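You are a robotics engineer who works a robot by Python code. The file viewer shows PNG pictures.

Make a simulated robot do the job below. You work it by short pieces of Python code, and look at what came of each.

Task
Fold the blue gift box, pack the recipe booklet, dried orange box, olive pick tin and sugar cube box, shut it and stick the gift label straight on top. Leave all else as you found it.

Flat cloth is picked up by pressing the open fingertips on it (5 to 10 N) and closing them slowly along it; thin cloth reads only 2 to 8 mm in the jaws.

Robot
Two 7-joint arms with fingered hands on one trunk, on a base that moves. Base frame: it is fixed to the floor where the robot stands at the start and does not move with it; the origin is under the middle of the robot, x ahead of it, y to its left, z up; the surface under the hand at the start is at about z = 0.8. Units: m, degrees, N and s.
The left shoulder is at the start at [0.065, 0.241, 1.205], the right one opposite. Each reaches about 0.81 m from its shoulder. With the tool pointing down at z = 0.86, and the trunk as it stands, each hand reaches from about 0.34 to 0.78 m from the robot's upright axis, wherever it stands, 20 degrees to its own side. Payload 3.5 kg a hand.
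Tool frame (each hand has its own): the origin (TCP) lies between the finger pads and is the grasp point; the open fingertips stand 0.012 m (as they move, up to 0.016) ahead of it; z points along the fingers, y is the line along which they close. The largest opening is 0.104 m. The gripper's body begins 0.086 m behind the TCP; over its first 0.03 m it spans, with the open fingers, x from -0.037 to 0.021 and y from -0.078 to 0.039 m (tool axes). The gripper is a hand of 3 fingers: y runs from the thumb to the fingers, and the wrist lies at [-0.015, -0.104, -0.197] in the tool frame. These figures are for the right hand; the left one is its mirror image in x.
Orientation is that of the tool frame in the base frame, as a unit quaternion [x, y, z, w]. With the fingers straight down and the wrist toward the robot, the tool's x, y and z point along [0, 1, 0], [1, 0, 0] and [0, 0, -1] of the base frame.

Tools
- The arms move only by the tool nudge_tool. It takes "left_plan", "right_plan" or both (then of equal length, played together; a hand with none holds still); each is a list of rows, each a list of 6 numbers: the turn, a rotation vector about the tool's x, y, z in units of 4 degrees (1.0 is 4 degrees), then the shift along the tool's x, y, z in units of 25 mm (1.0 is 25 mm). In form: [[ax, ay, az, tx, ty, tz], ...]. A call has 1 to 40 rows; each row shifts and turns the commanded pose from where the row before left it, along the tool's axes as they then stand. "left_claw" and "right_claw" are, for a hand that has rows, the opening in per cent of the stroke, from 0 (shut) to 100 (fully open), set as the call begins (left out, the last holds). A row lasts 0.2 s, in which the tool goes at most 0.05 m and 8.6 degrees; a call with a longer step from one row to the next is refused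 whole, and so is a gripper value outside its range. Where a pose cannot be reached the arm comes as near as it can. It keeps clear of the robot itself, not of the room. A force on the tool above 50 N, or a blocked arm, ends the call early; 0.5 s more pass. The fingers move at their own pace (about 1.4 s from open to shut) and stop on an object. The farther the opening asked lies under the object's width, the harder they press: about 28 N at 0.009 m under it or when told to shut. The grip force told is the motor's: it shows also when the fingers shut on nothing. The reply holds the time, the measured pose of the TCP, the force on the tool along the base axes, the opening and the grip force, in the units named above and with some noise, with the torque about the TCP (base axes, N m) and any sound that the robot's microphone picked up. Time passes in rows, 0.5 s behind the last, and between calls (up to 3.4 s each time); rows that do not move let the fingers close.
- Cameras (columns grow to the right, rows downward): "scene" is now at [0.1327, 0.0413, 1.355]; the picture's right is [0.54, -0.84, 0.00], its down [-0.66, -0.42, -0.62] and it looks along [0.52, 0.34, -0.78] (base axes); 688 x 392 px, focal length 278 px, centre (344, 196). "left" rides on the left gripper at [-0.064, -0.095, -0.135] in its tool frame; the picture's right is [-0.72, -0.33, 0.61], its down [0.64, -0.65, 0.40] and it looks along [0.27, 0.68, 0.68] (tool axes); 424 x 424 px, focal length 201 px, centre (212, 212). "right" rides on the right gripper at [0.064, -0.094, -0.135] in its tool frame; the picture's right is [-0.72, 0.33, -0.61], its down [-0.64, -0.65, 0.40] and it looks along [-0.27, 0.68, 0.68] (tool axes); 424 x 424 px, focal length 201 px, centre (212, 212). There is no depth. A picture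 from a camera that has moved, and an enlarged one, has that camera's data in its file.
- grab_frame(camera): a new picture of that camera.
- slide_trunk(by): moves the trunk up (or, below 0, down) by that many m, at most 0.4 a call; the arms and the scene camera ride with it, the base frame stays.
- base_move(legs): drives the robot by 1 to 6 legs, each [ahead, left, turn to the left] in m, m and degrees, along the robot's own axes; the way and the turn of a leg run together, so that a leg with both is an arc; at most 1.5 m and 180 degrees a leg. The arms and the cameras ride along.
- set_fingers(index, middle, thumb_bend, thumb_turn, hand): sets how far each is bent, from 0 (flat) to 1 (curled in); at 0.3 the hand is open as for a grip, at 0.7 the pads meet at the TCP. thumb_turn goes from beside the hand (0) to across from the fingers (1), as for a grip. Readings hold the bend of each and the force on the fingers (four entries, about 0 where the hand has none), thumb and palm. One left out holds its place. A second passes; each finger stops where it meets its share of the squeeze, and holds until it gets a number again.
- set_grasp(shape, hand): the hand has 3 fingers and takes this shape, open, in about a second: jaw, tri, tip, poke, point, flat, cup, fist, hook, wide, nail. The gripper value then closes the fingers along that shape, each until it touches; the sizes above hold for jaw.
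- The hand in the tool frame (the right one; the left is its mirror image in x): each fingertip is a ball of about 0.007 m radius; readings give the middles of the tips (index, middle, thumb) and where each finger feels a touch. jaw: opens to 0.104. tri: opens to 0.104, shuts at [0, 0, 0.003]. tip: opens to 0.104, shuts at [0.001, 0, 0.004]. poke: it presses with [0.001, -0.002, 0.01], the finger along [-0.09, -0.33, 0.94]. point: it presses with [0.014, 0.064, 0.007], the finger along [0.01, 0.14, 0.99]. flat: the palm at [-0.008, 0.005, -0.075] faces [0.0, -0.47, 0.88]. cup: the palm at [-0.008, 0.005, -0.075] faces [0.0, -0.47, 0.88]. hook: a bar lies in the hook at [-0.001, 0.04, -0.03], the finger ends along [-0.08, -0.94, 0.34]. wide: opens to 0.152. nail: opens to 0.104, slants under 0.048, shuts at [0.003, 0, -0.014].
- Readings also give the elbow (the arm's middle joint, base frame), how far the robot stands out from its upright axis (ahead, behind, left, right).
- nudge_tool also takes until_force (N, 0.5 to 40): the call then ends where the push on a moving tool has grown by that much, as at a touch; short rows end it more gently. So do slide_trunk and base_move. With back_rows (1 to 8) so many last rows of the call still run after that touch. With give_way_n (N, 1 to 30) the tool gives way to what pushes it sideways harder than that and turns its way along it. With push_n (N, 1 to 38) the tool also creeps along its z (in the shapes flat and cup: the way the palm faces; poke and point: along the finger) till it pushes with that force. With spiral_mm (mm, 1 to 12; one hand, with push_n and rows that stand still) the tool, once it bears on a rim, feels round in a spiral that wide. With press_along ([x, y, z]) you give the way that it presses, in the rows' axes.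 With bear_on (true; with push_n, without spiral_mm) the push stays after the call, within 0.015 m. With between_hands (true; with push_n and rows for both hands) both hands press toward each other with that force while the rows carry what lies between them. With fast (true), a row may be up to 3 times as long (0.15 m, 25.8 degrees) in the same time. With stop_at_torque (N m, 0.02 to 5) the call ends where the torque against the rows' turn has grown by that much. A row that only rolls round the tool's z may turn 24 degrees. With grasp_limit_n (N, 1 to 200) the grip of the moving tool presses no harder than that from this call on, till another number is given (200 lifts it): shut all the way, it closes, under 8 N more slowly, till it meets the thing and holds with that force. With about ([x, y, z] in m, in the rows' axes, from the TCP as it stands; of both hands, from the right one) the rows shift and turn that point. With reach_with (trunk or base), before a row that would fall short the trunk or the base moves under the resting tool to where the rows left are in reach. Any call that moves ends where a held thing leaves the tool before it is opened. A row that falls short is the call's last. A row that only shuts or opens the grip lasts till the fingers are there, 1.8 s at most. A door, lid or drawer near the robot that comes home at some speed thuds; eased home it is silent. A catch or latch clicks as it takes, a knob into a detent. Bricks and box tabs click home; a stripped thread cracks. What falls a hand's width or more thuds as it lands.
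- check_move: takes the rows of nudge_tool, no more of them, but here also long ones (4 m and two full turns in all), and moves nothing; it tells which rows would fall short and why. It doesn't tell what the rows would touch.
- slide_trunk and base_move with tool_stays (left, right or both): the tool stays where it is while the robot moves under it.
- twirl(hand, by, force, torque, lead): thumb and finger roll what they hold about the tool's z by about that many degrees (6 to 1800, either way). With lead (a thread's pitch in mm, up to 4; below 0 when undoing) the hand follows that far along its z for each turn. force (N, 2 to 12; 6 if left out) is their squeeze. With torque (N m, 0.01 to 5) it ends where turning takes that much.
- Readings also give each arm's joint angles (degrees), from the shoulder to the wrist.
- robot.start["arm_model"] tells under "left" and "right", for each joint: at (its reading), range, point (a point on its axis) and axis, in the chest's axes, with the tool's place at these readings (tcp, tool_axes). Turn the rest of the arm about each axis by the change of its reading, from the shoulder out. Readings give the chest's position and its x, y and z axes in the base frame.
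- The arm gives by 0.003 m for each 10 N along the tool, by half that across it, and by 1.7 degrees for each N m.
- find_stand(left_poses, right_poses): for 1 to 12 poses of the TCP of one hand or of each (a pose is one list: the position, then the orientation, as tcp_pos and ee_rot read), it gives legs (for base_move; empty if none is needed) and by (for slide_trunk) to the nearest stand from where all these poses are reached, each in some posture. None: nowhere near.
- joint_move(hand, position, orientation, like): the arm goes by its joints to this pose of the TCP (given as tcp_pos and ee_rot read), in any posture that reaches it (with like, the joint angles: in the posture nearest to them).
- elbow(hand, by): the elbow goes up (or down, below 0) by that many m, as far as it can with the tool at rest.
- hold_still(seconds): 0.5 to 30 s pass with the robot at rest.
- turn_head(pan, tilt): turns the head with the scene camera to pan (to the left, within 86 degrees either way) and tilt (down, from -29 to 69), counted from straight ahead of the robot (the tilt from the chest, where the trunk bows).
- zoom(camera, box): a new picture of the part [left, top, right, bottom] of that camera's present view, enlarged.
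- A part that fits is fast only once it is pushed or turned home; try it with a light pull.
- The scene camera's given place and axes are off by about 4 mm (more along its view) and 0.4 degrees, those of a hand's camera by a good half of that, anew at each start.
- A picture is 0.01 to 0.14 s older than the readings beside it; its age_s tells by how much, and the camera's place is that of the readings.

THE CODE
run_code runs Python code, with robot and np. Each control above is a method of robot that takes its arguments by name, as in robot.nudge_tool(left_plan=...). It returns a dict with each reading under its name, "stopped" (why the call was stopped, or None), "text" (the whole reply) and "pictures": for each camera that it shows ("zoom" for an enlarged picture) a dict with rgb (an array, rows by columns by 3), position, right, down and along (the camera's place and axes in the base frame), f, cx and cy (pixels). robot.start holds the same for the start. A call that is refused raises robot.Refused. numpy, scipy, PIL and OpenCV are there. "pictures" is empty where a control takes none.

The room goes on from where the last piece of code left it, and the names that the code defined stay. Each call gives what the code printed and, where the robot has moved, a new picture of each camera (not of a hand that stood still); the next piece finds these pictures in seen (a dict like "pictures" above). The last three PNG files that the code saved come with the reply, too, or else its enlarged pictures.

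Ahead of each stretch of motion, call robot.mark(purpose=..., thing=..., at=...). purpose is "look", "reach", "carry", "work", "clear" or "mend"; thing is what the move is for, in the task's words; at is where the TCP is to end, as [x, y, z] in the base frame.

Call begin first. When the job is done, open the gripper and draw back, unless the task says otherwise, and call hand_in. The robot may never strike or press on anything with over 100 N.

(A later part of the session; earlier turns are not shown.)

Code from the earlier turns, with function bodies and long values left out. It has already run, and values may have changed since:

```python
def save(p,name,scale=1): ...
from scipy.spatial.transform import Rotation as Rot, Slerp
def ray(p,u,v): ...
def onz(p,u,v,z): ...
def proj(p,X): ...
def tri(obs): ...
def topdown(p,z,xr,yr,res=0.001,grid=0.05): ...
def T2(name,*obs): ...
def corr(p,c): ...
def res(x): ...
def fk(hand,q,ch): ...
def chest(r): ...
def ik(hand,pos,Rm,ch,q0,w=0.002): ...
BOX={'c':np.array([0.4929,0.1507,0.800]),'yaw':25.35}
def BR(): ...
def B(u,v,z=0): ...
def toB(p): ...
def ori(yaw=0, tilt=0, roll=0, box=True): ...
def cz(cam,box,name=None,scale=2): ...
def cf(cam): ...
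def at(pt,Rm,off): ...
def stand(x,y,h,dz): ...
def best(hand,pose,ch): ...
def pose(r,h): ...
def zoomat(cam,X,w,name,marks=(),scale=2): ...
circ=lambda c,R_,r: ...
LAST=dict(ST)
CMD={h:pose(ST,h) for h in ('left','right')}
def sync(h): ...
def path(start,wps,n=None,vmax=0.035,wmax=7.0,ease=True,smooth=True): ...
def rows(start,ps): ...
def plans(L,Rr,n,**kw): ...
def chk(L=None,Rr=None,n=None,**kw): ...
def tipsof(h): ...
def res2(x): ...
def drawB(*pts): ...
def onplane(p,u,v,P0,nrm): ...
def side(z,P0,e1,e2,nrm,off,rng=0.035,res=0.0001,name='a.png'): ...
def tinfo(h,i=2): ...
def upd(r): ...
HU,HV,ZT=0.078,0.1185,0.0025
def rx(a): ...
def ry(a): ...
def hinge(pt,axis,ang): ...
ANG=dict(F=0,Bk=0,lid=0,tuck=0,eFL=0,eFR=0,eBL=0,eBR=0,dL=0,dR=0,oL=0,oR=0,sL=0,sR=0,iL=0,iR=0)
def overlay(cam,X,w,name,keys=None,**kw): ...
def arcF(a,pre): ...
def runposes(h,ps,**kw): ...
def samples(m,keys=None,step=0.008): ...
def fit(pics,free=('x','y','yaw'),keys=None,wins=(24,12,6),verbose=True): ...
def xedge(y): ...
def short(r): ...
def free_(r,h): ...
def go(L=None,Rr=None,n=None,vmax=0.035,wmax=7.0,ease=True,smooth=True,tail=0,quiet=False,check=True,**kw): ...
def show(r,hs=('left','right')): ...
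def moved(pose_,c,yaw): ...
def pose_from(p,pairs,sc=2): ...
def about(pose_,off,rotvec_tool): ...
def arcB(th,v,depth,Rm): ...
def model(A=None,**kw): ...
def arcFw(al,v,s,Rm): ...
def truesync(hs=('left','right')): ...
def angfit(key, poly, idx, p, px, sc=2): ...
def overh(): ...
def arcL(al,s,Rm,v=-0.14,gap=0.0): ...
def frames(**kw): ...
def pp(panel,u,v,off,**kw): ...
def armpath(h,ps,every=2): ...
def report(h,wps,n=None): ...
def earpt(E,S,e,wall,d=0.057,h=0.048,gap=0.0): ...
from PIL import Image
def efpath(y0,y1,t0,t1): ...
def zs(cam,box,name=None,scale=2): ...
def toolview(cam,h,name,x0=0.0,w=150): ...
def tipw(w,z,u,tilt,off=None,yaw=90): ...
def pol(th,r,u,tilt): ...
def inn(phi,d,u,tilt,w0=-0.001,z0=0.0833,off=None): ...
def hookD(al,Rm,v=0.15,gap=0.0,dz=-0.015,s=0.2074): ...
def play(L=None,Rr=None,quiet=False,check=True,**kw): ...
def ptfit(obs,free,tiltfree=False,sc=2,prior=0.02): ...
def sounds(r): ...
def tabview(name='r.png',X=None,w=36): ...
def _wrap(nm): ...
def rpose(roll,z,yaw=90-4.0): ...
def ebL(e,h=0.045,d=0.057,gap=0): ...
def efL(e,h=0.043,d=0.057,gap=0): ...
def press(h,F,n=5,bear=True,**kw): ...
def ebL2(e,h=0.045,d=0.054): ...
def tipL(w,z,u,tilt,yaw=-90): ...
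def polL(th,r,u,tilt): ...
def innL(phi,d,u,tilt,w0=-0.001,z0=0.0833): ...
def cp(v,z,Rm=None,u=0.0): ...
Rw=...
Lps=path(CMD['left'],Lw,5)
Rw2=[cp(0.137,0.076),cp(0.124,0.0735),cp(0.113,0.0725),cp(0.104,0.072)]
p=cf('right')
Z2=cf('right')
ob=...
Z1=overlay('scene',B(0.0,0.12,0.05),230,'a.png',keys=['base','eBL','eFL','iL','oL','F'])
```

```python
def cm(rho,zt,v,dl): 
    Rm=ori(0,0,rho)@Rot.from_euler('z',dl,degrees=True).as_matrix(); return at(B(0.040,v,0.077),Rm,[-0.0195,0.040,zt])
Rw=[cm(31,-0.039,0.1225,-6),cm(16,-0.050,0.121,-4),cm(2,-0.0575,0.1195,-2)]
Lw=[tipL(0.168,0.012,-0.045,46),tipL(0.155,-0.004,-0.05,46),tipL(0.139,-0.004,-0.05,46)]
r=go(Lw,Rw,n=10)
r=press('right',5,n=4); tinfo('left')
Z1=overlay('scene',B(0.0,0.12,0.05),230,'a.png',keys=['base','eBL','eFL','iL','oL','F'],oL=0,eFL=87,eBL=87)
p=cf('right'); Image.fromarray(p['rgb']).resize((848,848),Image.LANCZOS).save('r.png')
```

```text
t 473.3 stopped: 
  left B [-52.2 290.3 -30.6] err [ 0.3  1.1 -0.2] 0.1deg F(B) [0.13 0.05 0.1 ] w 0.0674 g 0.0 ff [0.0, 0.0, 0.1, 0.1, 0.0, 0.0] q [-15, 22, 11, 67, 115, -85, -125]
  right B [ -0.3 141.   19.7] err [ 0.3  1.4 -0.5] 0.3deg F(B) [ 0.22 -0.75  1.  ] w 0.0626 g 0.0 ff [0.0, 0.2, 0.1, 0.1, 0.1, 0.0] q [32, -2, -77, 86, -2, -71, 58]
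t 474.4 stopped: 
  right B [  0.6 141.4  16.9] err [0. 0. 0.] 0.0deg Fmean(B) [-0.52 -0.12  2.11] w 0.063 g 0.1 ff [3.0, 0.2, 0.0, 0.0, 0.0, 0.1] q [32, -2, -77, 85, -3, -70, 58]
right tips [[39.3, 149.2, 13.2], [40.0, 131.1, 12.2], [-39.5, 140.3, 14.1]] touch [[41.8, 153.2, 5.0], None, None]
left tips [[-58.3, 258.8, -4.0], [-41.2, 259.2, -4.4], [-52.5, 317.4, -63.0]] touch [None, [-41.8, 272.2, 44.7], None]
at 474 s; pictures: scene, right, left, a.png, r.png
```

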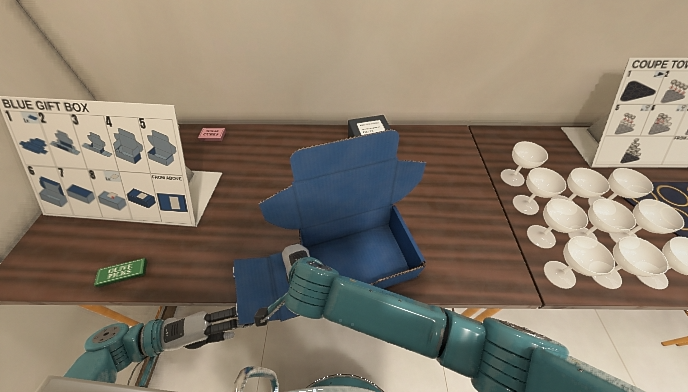

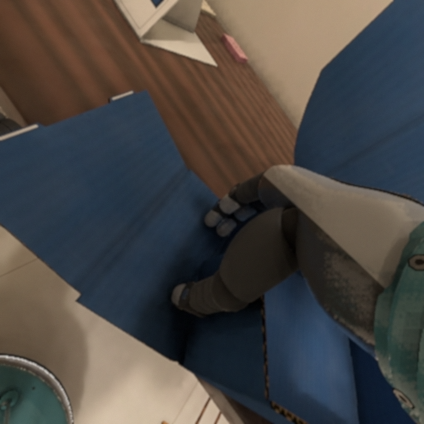

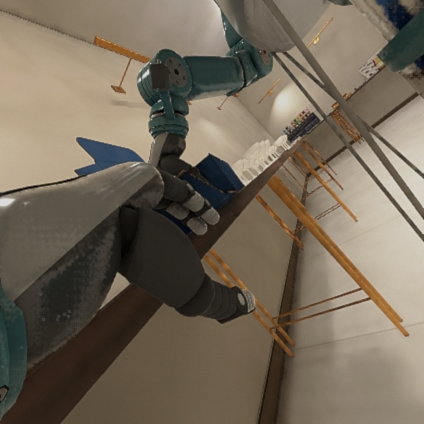

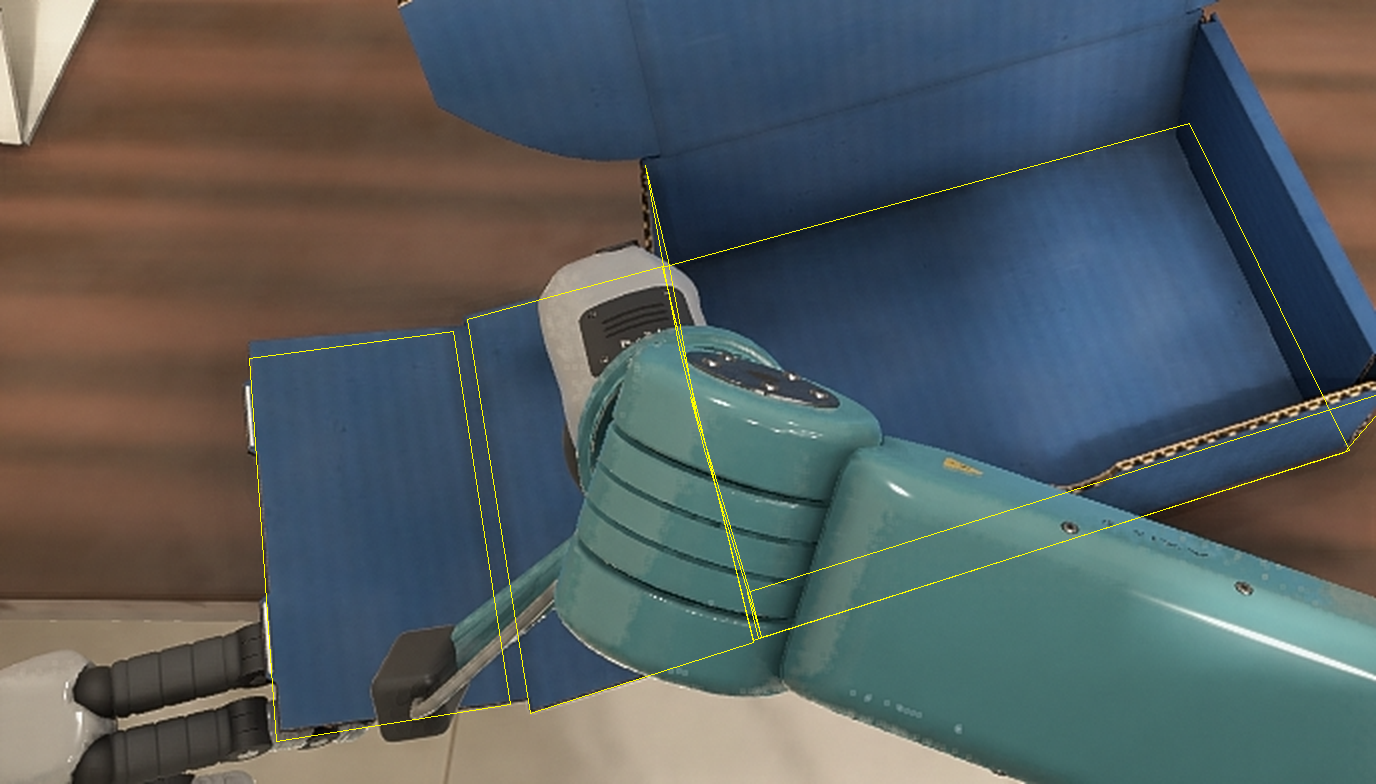

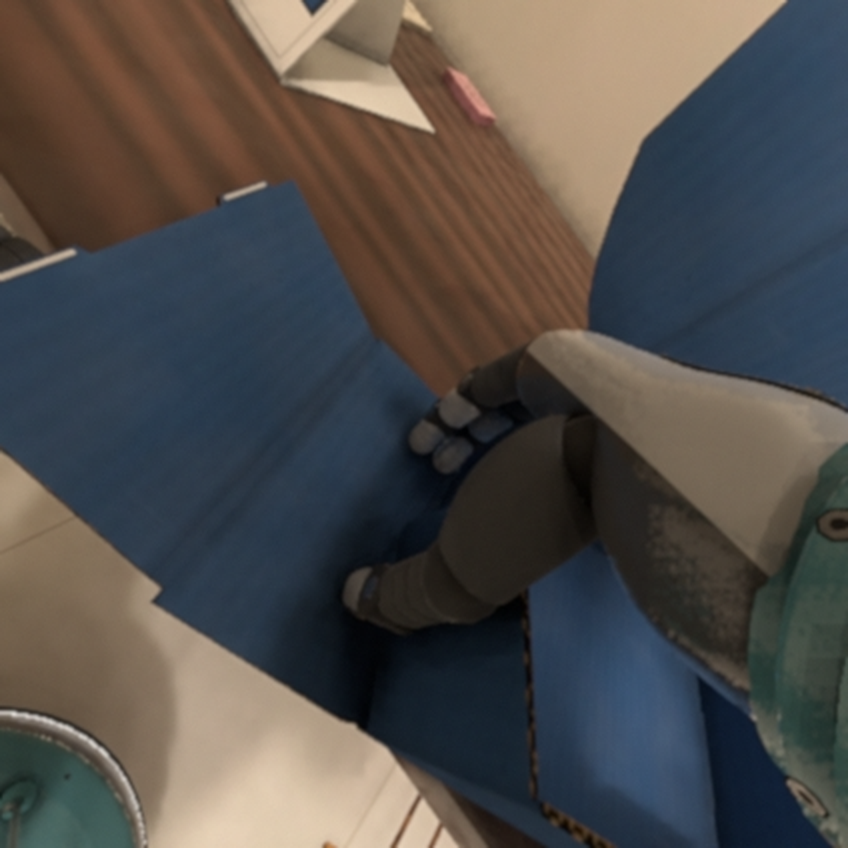

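```python
truesync(); IRt=np.array(LAST['right_fingertips'][0]); dR_=CMD['right'][0]-pose(LAST,'right')[0]; print(dR_)
def Lp_(o,phi,u,tilt,d=0.062):
    o_,a=np.radians(o),np.radians(o+phi)
    return tipL(0.0808*np.cos(o_)+d*np.cos(a)+0.011*np.sin(a),0.0015+0.0808*np.sin(o_)+d*np.sin(a)-0.011*np.cos(a),u,tilt)
def Rp_(o,s=0.0315):
    o_=np.radians(o); Rm=ori(0,0,2+12*(o-4)/58)@Rot.from_euler('z',-2,degrees=True).as_matrix()
    w=s*np.cos(o_)-0.0095*np.sin(o_); z=0.0015+s*np.sin(o_)+0.0095*np.cos(o_)
    return at(B(0.039,HV+w+0.001*np.sin(o_),z-0.001*np.cos(o_)),Rm,IRt)
os_=[6,10,15,20,26,32,38,44,50,55,59,62]
Lps=path(CMD['left'],[tipL(0.133,0.02,-0.05,46),Lp_(4,47,-0.05,46)],4,ease=False)+[Lp_(o,50,-0.05+0.035*np.clip((o-15)/47,0,1),46-3*o/62) for o in os_]
Rps=[CMD['right']]*4+[Rp_(o) for o in os_]
robot.mark(purpose='work',thing='blue gift box: left side wall',at=[float(x) for x in Lps[-1][0]])
r=play(Lps,Rps); tinfo('right'); tinfo('left')
Z1=overlay('scene',B(0.0,0.1,0.05),260,'a.png',keys=['base','iL','oL','F'],oL=62,sL=42,iL=8)
p=cf('right'); Image.fromarray(p['rgb']).resize((848,848),Image.LANCZOS).save('r.png')
```

```text
[-0.00084734 -0.00135479 -0.00278487]
t 478.0 stopped: 
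  left B [-16.8 177.5 109.3] err [ 0.7  1.1 -0.5] 0.3deg F(B) [-0.17  0.62 -0.5 ] w 0.0677 g 0.1 ff [0.0, 0.1, 0.1, 0.0, 0.1, 0.0] q [-17, 24, 5, 109, 104, -63, -88]
  right B [  0.3 117.4  36. ] err [-0.   0.3  0.6] 0.3deg F(B) [ 0.17 -0.62  0.  ] w 0.0634 g 0.1 ff [0.1, 0.0, 0.0, 0.0, 0.0, 0.0] q [34, 8, -74, 94, 8, -62, 59]
right tips [[38.9, 126.2, 33.8], [39.8, 108.7, 29.2], [-39.8, 116.6, 33.1]] touch None
left tips [[-22.7, 144.9, 134.5], [-5.6, 145.3, 134.0], [-16.9, 206.3, 78.4]] touch None
at 478 s; pictures: scene, right, left, a.png, r.png
```

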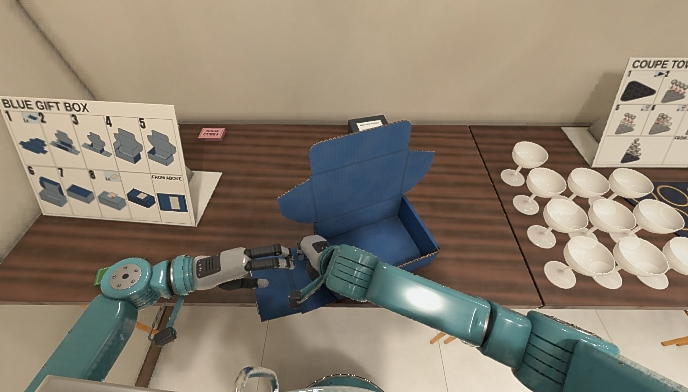

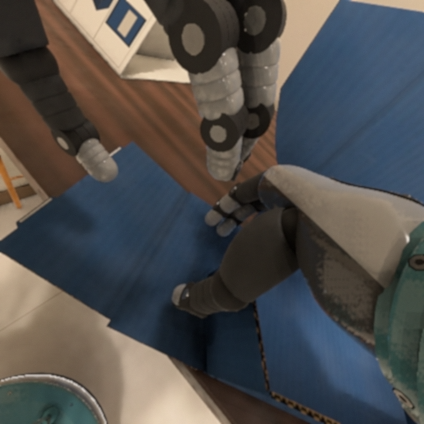

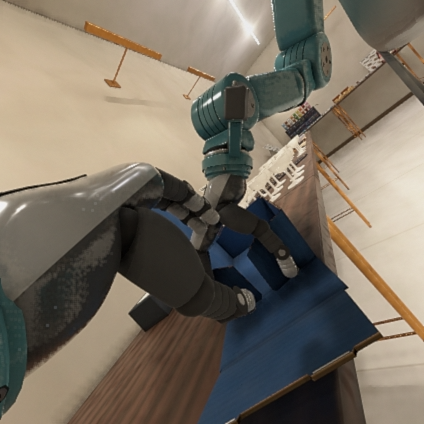

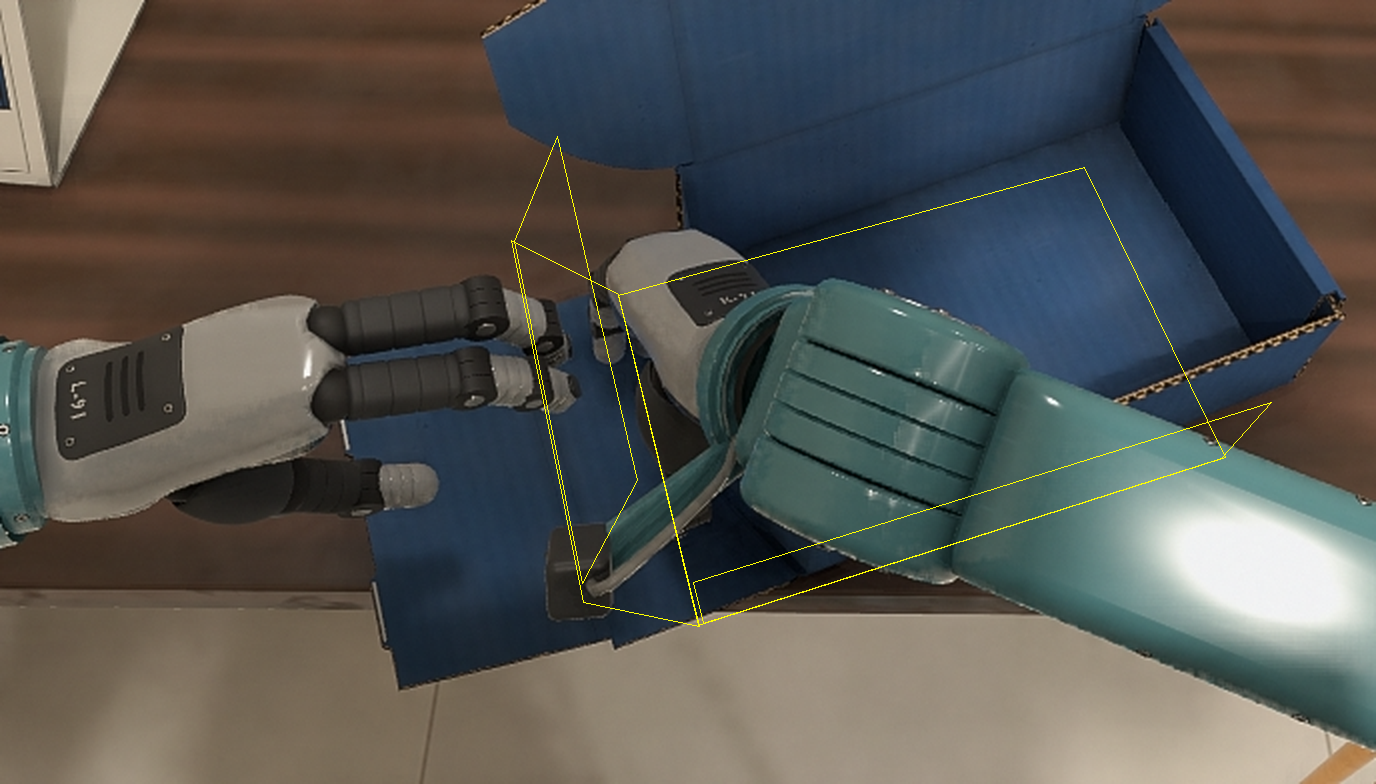

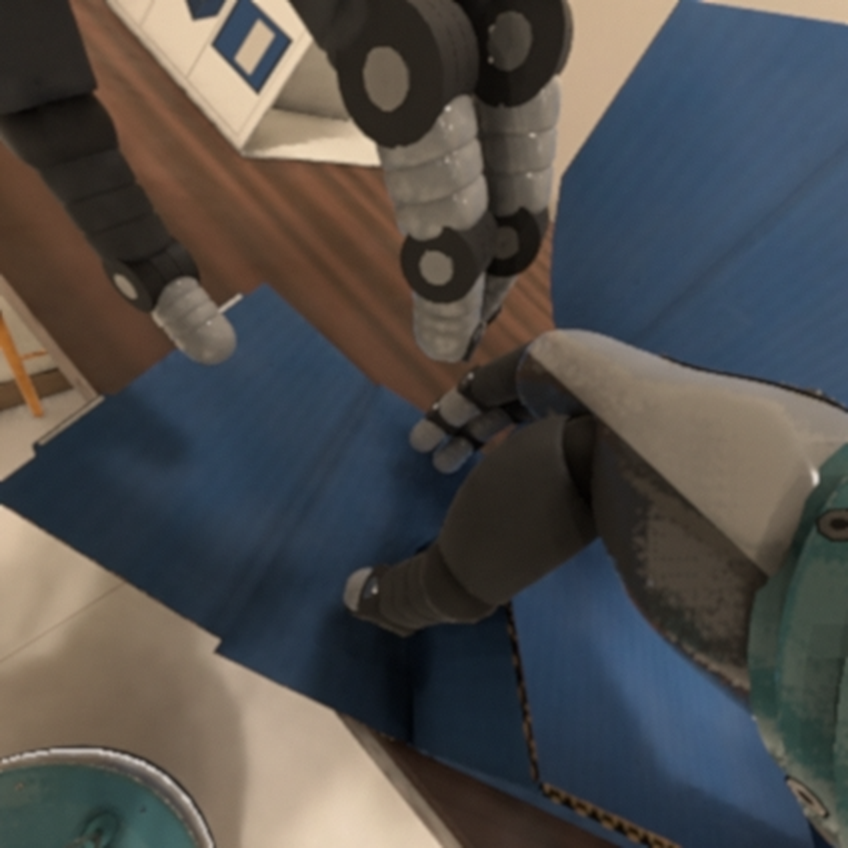

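```python
Z2=cf('right')
ob=[(Z1,'oL',-.0785,.1993,0,(613,647)),(Z1,'iL',-.071,.2826,0,(399,687)),(Z1,'base',.078,-.110,0,(1120,124)),(Z1,'F',-.156,-.1164,0,(1338,313)),(Z1,'base',-.081,-.1195,0.001,(1293,383)),(Z1,'dL',.275,.178,0,(484,38)),(Z1,'Bk',.156,.1164,0,(679,167)),
(Z2,'iL',-.071,.2826,0,(0,484)),(Z2,'iL',.071,.2826,0,(266,283)),(Z2,'oL',-.0785,.1993,0,(215,652)),(Z2,'F',-.156,.1164,0,(541,788))]
ptfit(ob,('x','y','yaw','oL','sL','F','Bk'),prior=0.005); overh(); tinfo('right'); tinfo('left')
Z1=overlay('scene',B(0.0,0.1,0.05),260,'a.png',keys=['base','eBL','eFL','iL','oL','F'],eBL=75,eFL=75)
zoomat('left',B(0.0,0.13,0.04),200,'r.png',[model(eBL=75,eFL=75)[k] for k in ('eBL','eFL','oL')])
```

```text
{'x': 438.5, 'y': -26.8, 'yaw': 27.1, 'oL': -2.4, 'sL': 23.0, 'F': 82.7, 'Bk': 88.5} res [5, -1, 9, -8, -4, -8, 12, 6, 6, -1, 3, -1, 0, 0, -6, 2, -1, 0, -6, -10, -17, -2]
baseFL [0.315 0.043] overhang -0.011; wingL [0.246 0.192] overhang 0.043; baseFR [ 0.423 -0.168] overhang -0.099; wingR [ 0.504 -0.311] overhang -0.166; 
right tips [[33.5, 166.0, 33.8], [33.2, 148.5, 29.2], [-45.7, 161.8, 33.1]] touch None
left tips [[-26.7, 188.9, 134.5], [-9.6, 188.1, 134.0], [-16.7, 249.7, 78.4]] touch None
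at 478 s; pictures: a.png, r.png
```

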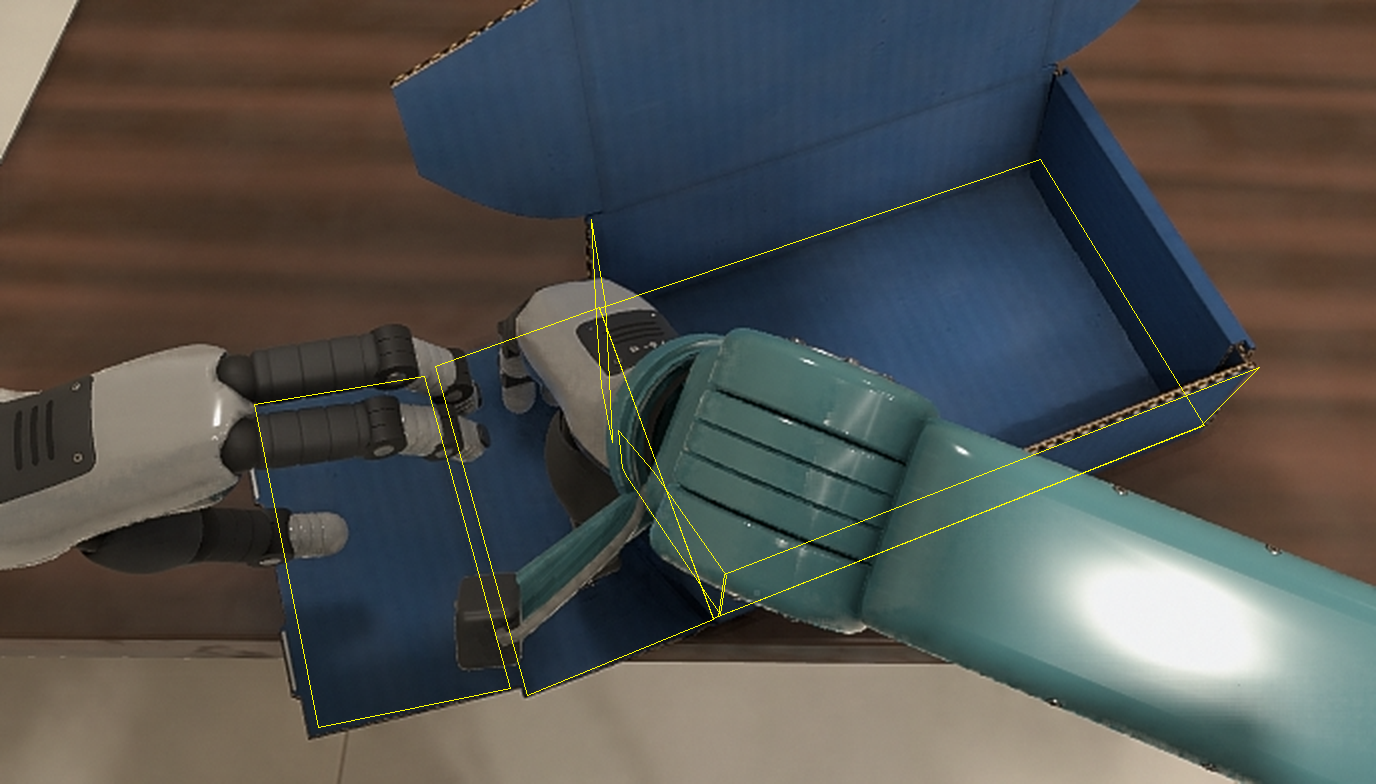

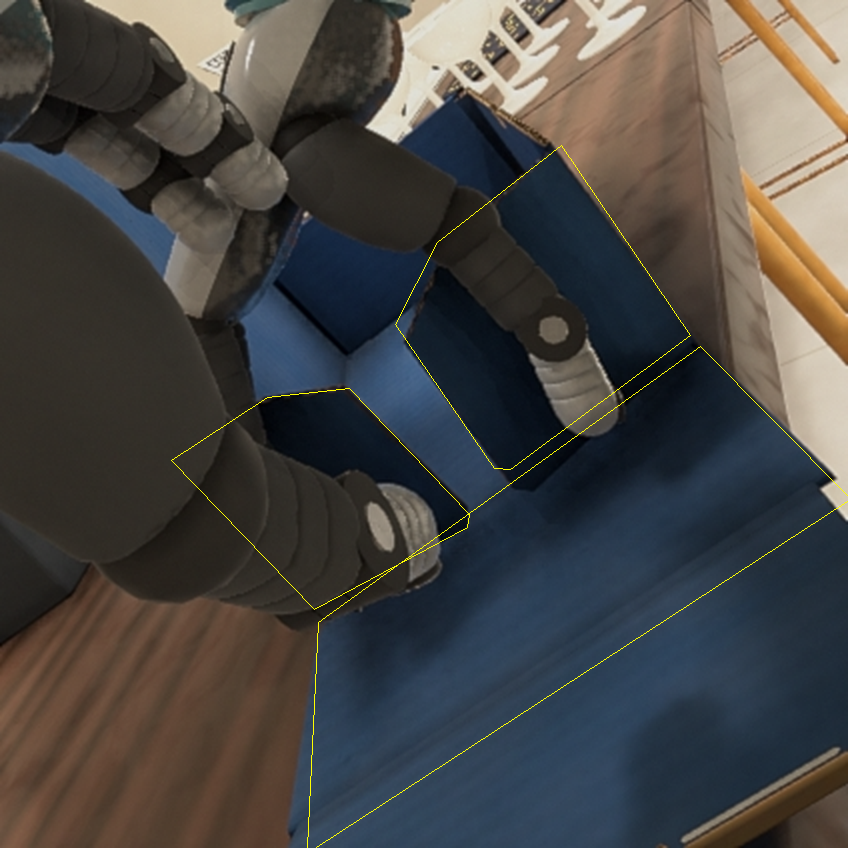

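```python
Z3=zoomat('left',B(0.0,0.13,0.04),200,None)
ob=[(Z1,'oL',-.0785,.1993,0,(524,697)),(Z1,'iL',-.071,.2826,0,(310,737)),(Z1,'base',.078,-.109,0,(1031,175)),(Z1,'F',-.156,-.1164,0,(1250,364)),(Z1,'base',-.081,-.1195,0.001,(1206,428)),(Z1,'dL',.275,.178,0,(393,86)),(Z1,'Bk',.156,.1164,0,(589,217)),
(Z3,'oL',-.0785,.1993,0,(834,479)),(Z3,'oL',.0785,.1993,0,(290,832)),(Z3,'eFL',-.081,.185,0.002,(530,490)),(Z3,'eBL',.1383,.1888,0.002,(351,388))]
ANG.update(eFL=66,eBL=75)
ptfit(ob,('x','y','yaw','oL','sL','F','Bk','eFL','eBL'),prior=0.005); overh(); tinfo('right'); tinfo('left')
Z1=overlay('scene',B(0.0,0.1,0.05),260,'a.png',keys=['base','eBL','eFL','iL','oL','F'])
TL=np.array([-0.0003,-0.0422,0.0027])
q=B(0.015,0.255); print(q,xedge(q[1])-q[0])
```

```text
{'x': 436.7, 'y': -26.9, 'yaw': 26.7, 'oL': 2.5, 'sL': 8.7, 'F': 86.7, 'Bk': 88.3, 'eFL': 71.4, 'eBL': 76.8} res [-1, -5, -3, 0, -5, -6, 3, -2, 4, 9, 3, 0, 0, 0, 1, -1, 0, 2, 0, -1, -1, 0]
baseFL [0.314 0.044] overhang -0.01; wingL [0.246 0.194] overhang 0.043; baseFR [ 0.42  -0.168] overhang -0.096; wingR [ 0.5   -0.311] overhang -0.162; 
right tips [[34.0, 165.5, 33.8], [33.8, 148.0, 29.2], [-45.1, 160.8, 33.1]] touch None
left tips [[-26.3, 188.0, 134.5], [-9.2, 187.4, 134.0], [-16.8, 248.9, 78.4]] touch None
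[0.33544901 0.20760707 0.8       ] -0.04779450037430438
at 478 s; pictures: a.png
```

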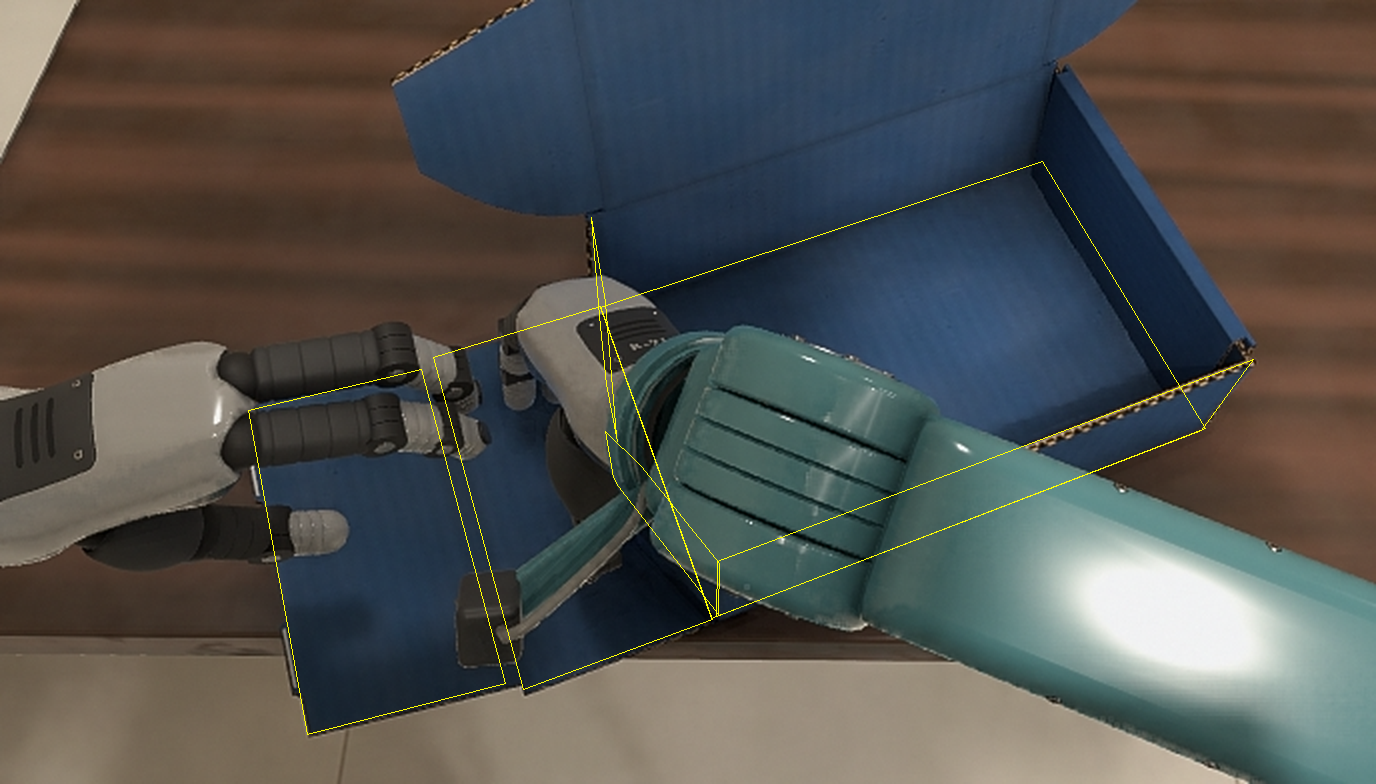

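```python
truesync()
Lw=[at(B(-0.005,0.248,0.04),ori(-90,42),TL),at(B(0.002,0.248,0.0125),ori(-90,41),TL)]
TR45=np.array([0.0003,-0.031,0.003])
RA=ori(3.5,10,4)
Rw=[at(B(-0.034,0.140,0.03),ori(1,4,9),TR45),at(B(-0.027,0.120,0.024),ori(3,8,6),TR45),at(B(-0.023,0.108,0.0135),RA,TR45)]
chk(Lw,Rw)
robot.mark(purpose='mend',thing='blue gift box: pin the left wing, hold the left ears in',at=[float(x) for x in Lw[-1][0]])
r=go(Lw,None,n=6)
r=press('left',8,n=3)
robot.mark(purpose='mend',thing='blue gift box: hold the left ears in and the base down',at=[float(x) for x in Rw[-1][0]])
r=go(None,Rw,n=8,right_claw=45); tinfo('right')
Z1=overlay('scene',B(0.0,0.1,0.05),260,'a.png',keys=['base','eBL','eFL','iL','oL','F'],eBL=122,eFL=122,oL=0,sL=0,iL=0)
zoomat('left',B(0.0,0.11,0.04),170,'r.png',[model()[k] for k in ('base',)])
```

```text
every row is in reach
left fingertips at the last pose, as now bent (base frame): [[0.35, 0.136, 0.866], [0.366, 0.144, 0.866], [0.327, 0.196, 0.812]]
right fingertips at the last pose, as now bent (base frame): [[0.425, 0.099, 0.825], [0.434, 0.084, 0.824], [0.36, 0.055, 0.812]]
t 479.7 stopped: 
  left B [  2.2 217.5  42.5] err [-0.1 -0.4  0.3] 0.1deg F(B) [-1.21 -0.18  1.9 ] w 0.0668 g 0.0 ff [0.0, 0.0, 0.0, 0.1, 1.4, 0.1] q [-12, 20, 3, 94, 103, -63, -97]
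t 480.8 stopped: 
  left B [  1.4 219.5  40.8] err [0. 0. 0.] 0.0deg Fmean(B) [-0.69  1.71  5.25] w 0.0652 g 0.1 ff [0.0, 0.0, 0.0, 0.0, 6.4, 0.1] q [-12, 20, 2, 94, 103, -63, -97]
left tips [[-4.4, 185.8, 64.5], [12.7, 186.2, 64.0], [1.1, 249.0, 13.3]] touch [None, None, [-2.7, 245.8, 4.0]]
t 482.9 stopped: 
  right B [  6.4 110.5  21.6] err [-0.6  1.6 -0.2] 0.1deg F(B) [-0.35  2.64  0.2 ] w 0.0443 g 0.5 ff [0.0, 1.3, 0.1, 0.1, 1.0, 0.0] q [35, 13, -78, 94, -4, -55, 59]
right tips [[34.6, 118.1, 22.8], [37.5, 101.1, 21.5], [-21.4, 108.6, 13.5]] touch [None, [60.0, 94.2, 63.1], [-48.1, 96.4, 65.0]]
at 483 s; pictures: scene, right, left, a.png, r.png
```

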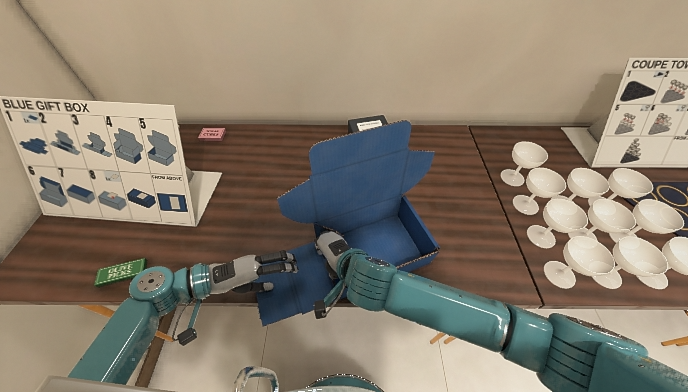

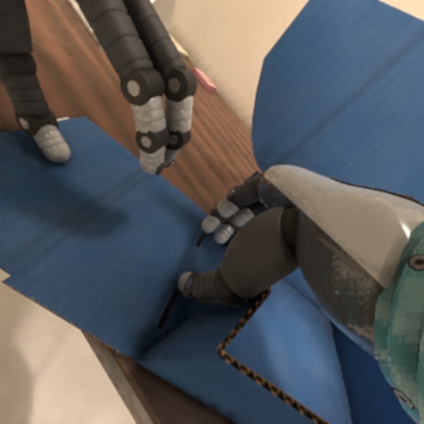

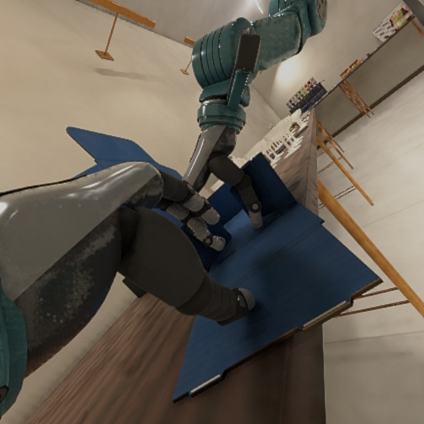

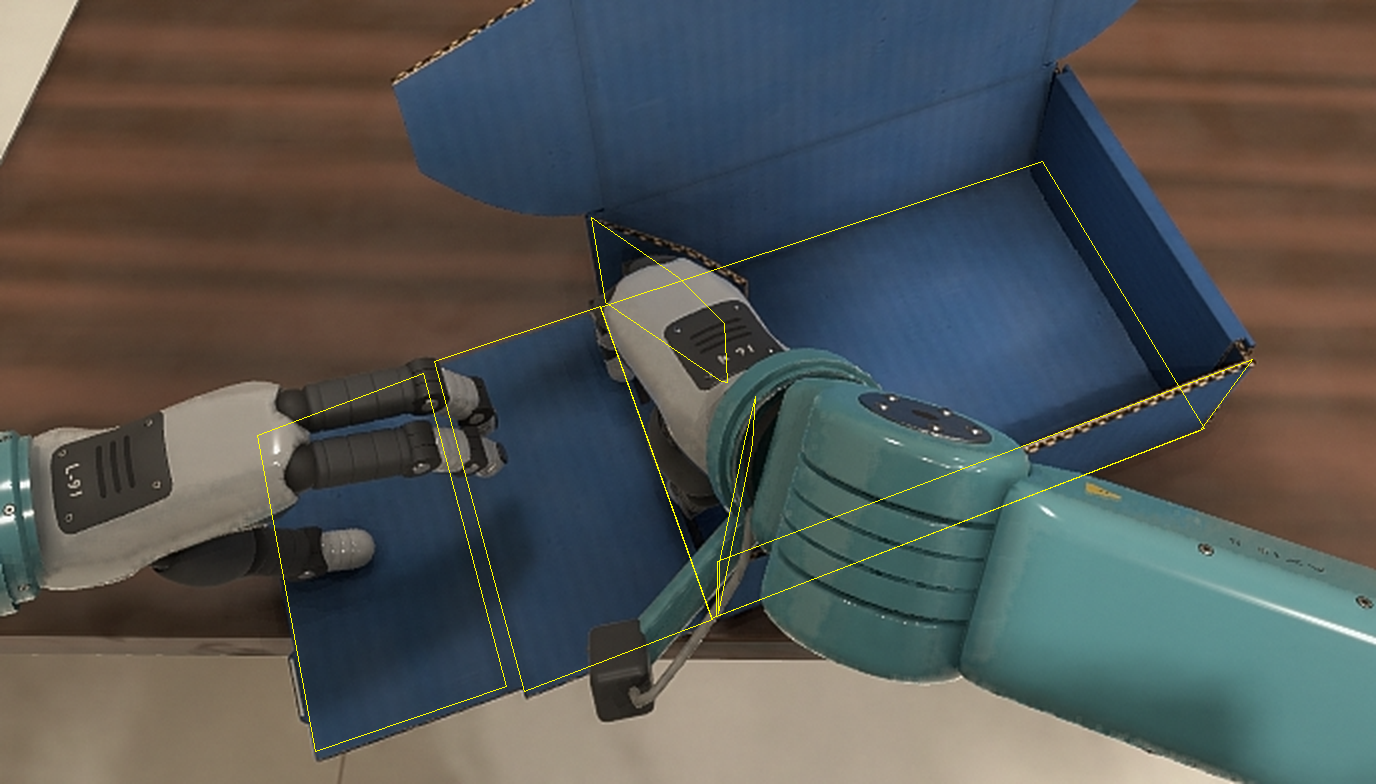

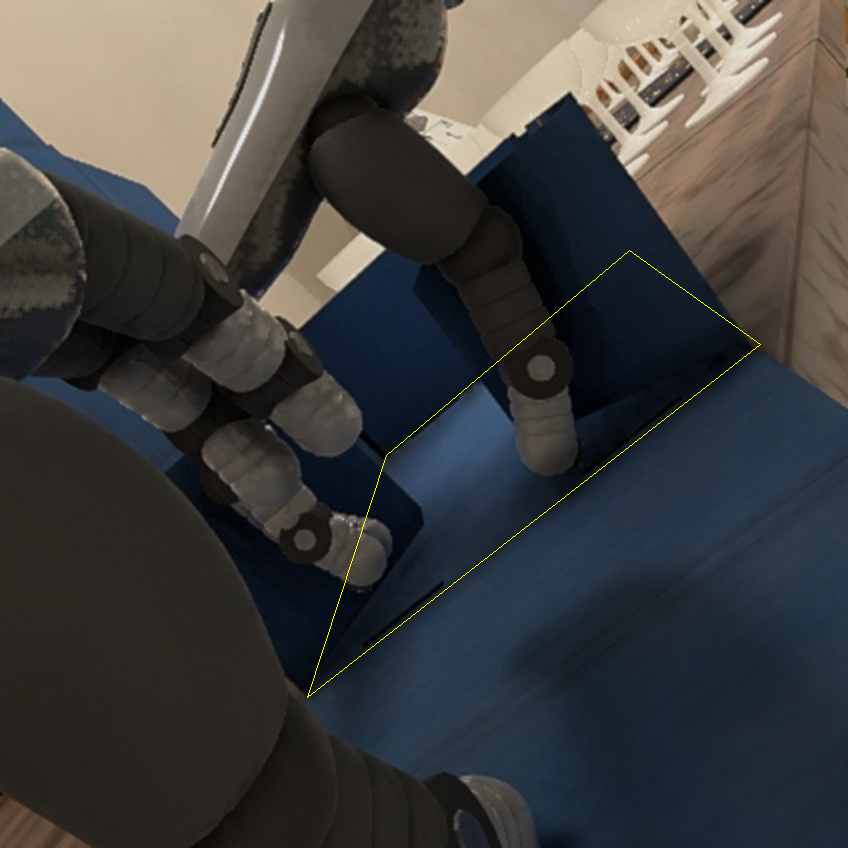

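```python
r=press('right',15,n=4)
truesync(('left',))
Lw=[at(B(0.0,0.252,0.03),ori(-90,42),TL),tipL(0.14,0.08,-0.035,44),tipL(0.188,0.035,-0.057,46),tipL(0.186,-0.012,-0.059,47),tipL(0.167,-0.033,-0.059,47),tipL(0.148,-0.028,-0.058,47),polL(0,0.143,-0.058,47),polL(18,0.142,-0.054,47),polL(36,0.140,-0.042,46)]
robot.mark(purpose='work',thing='blue gift box: left side wall',at=[float(x) for x in Lw[-1][0]])
r=go(Lw,None,vmax=0.02); tinfo('left'); tinfo('right')
Z1=overlay('scene',B(0.0,0.1,0.05),260,'a.png',keys=['base','iL','oL'],oL=28,sL=22,iL=5)
p=cf('right'); Image.fromarray(p['rgb']).resize((848,848),Image.LANCZOS).save('r.png')
```

```text
t 484.4 stopped: 
  right B [  6.6 111.   20.4] err [0. 0. 0.] 0.0deg Fmean(B) [-2.61 -0.07 12.21] w 0.0457 g 0.0 ff [0.0, 1.1, 0.0, 0.0, 15.8, 0.0] q [35, 13, -78, 93, -3, -55, 58]
right tips [[36.7, 118.6, 21.7], [37.7, 101.6, 20.1], [-21.8, 110.3, 13.0]] touch [None, [59.9, 94.3, 62.0], [-24.5, 111.8, 4.2]]
t 489.6 stopped: 
  left B [-44.7 263.9  59.6] err [-0.2  0.4  1.2] 0.1deg F(B) [-1.03  0.63 -1.4 ] w 0.0662 g 0.1 ff [0.0, 1.0, 0.0, 0.1, 0.1, 0.1] q [-24, 19, 10, 99, 111, -69, -104]
left tips [[-50.6, 232.5, 86.2], [-33.8, 234.0, 85.9], [-43.7, 292.0, 27.9]] touch [None, [-33.7, 227.9, 107.6], None]
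right tips [[37.0, 118.8, 21.5], [38.0, 101.8, 20.0], [-21.5, 110.5, 12.9]] touch [None, [60.6, 94.2, 61.3], [-24.5, 111.4, 3.7]]
at 490 s; pictures: scene, left, a.png, r.png
```

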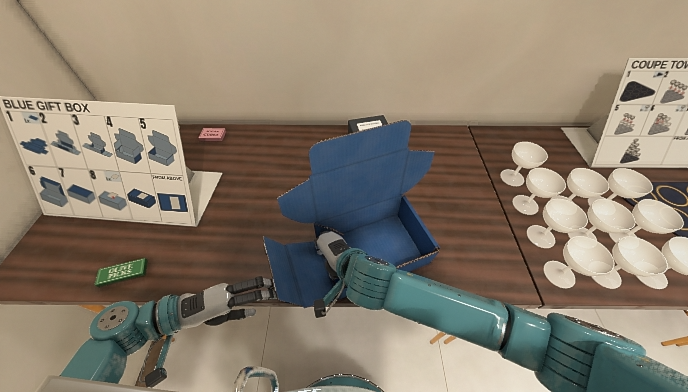

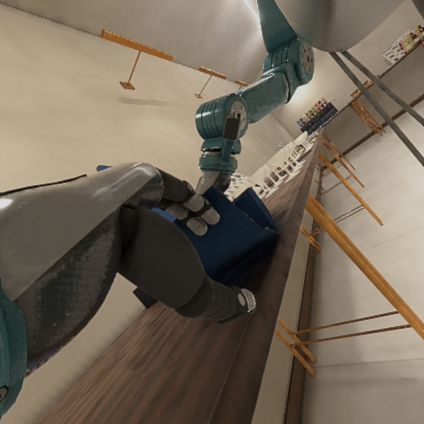

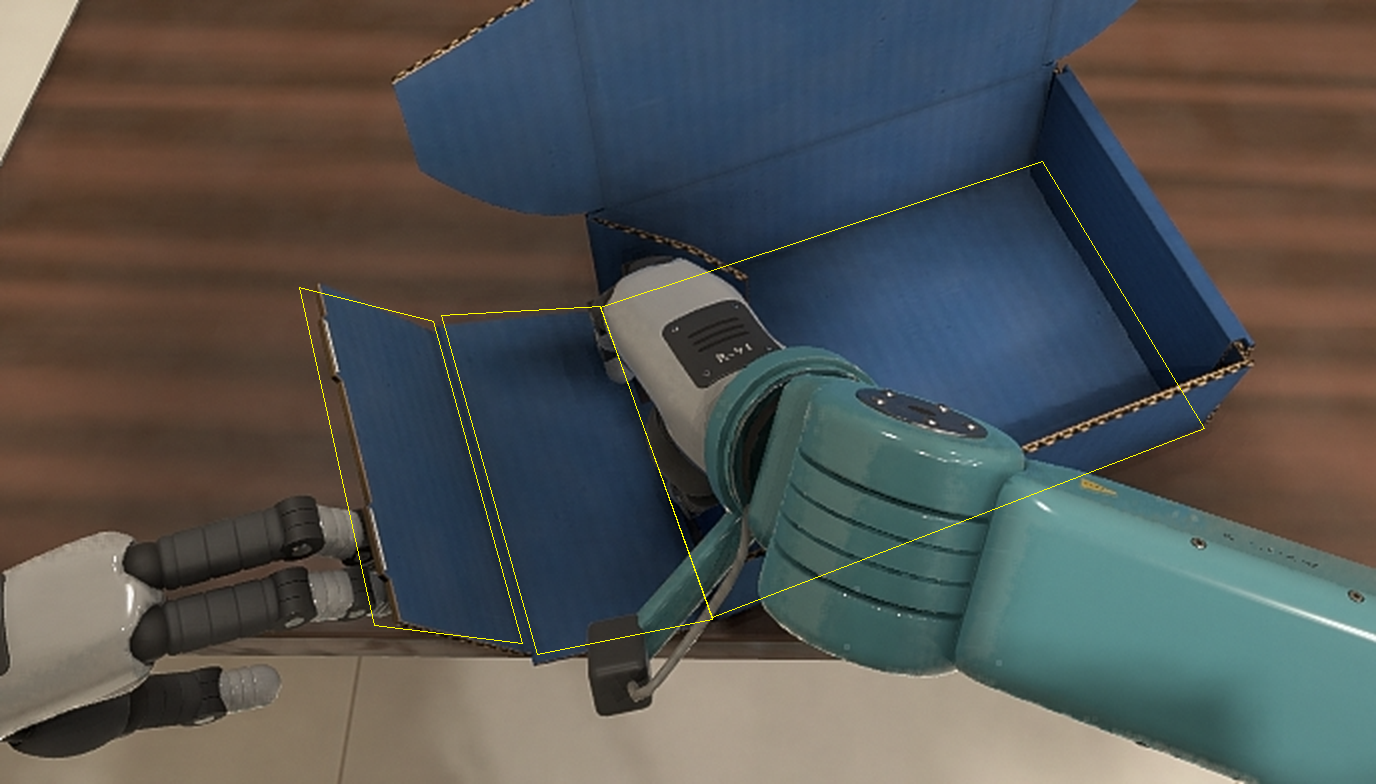

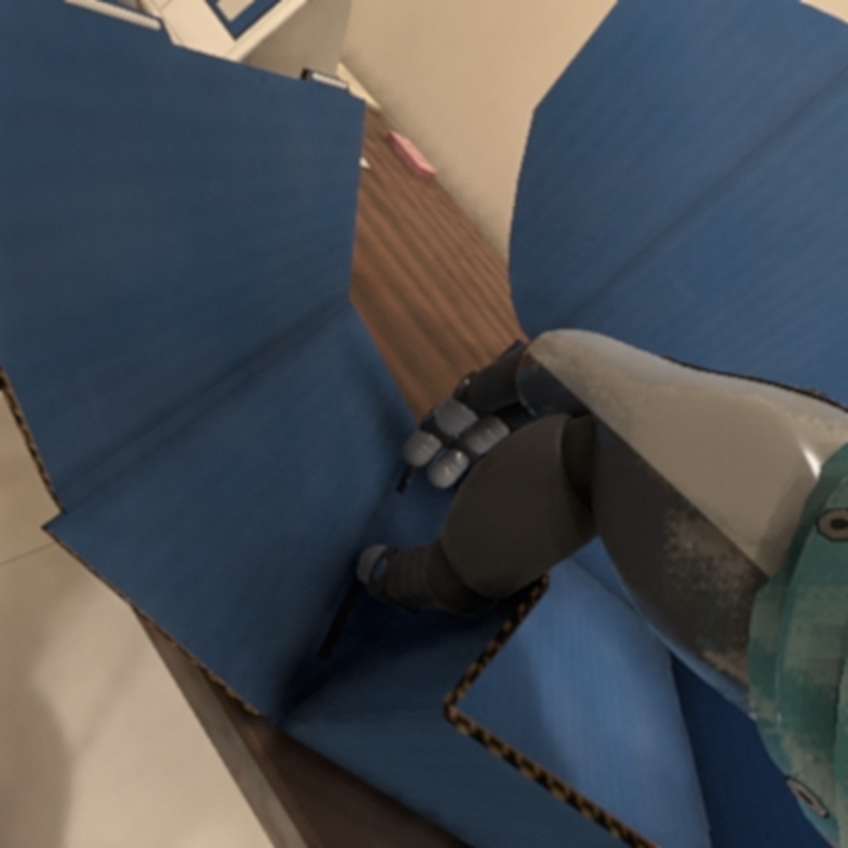

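```python
Lw=[Lp_(36,38,-0.034,45,d=0.064),Lp_(50,38,-0.022,44),Lp_(65,38,-0.012,43)]
r=go(Lw,None,vmax=0.014); tinfo('left'); tinfo('right')
Z1=overlay('scene',B(0.0,0.1,0.05),260,'a.png',keys=['base','iL','oL'],oL=65,sL=32,iL=6)
p=cf('right'); Image.fromarray(p['rgb']).resize((848,848),Image.LANCZOS).save('r.png')
```

```text
t 492.1 stopped: 
  left B [-15.8 182.4 113.7] err [-1.3 -0.1  0.8] 0.3deg F(B) [0.18 1.03 0.  ] w 0.0663 g 0.0 ff [0.7, 0.3, 0.1, 0.0, 0.0, 0.1] q [-14, 20, 1, 111, 97, -58, -82]
left tips [[-22.2, 149.7, 138.2], [-5.5, 149.4, 138.7], [-14.7, 212.1, 83.5]] touch [[-26.4, 143.7, 135.4], [-4.4, 142.9, 137.9], None]
right tips [[37.1, 118.8, 21.5], [38.1, 101.7, 20.0], [-21.5, 110.5, 12.9]] touch [None, [61.0, 94.8, 61.8], [-23.4, 111.6, 4.4]]
at 492 s; pictures: scene, left, a.png, r.png
```

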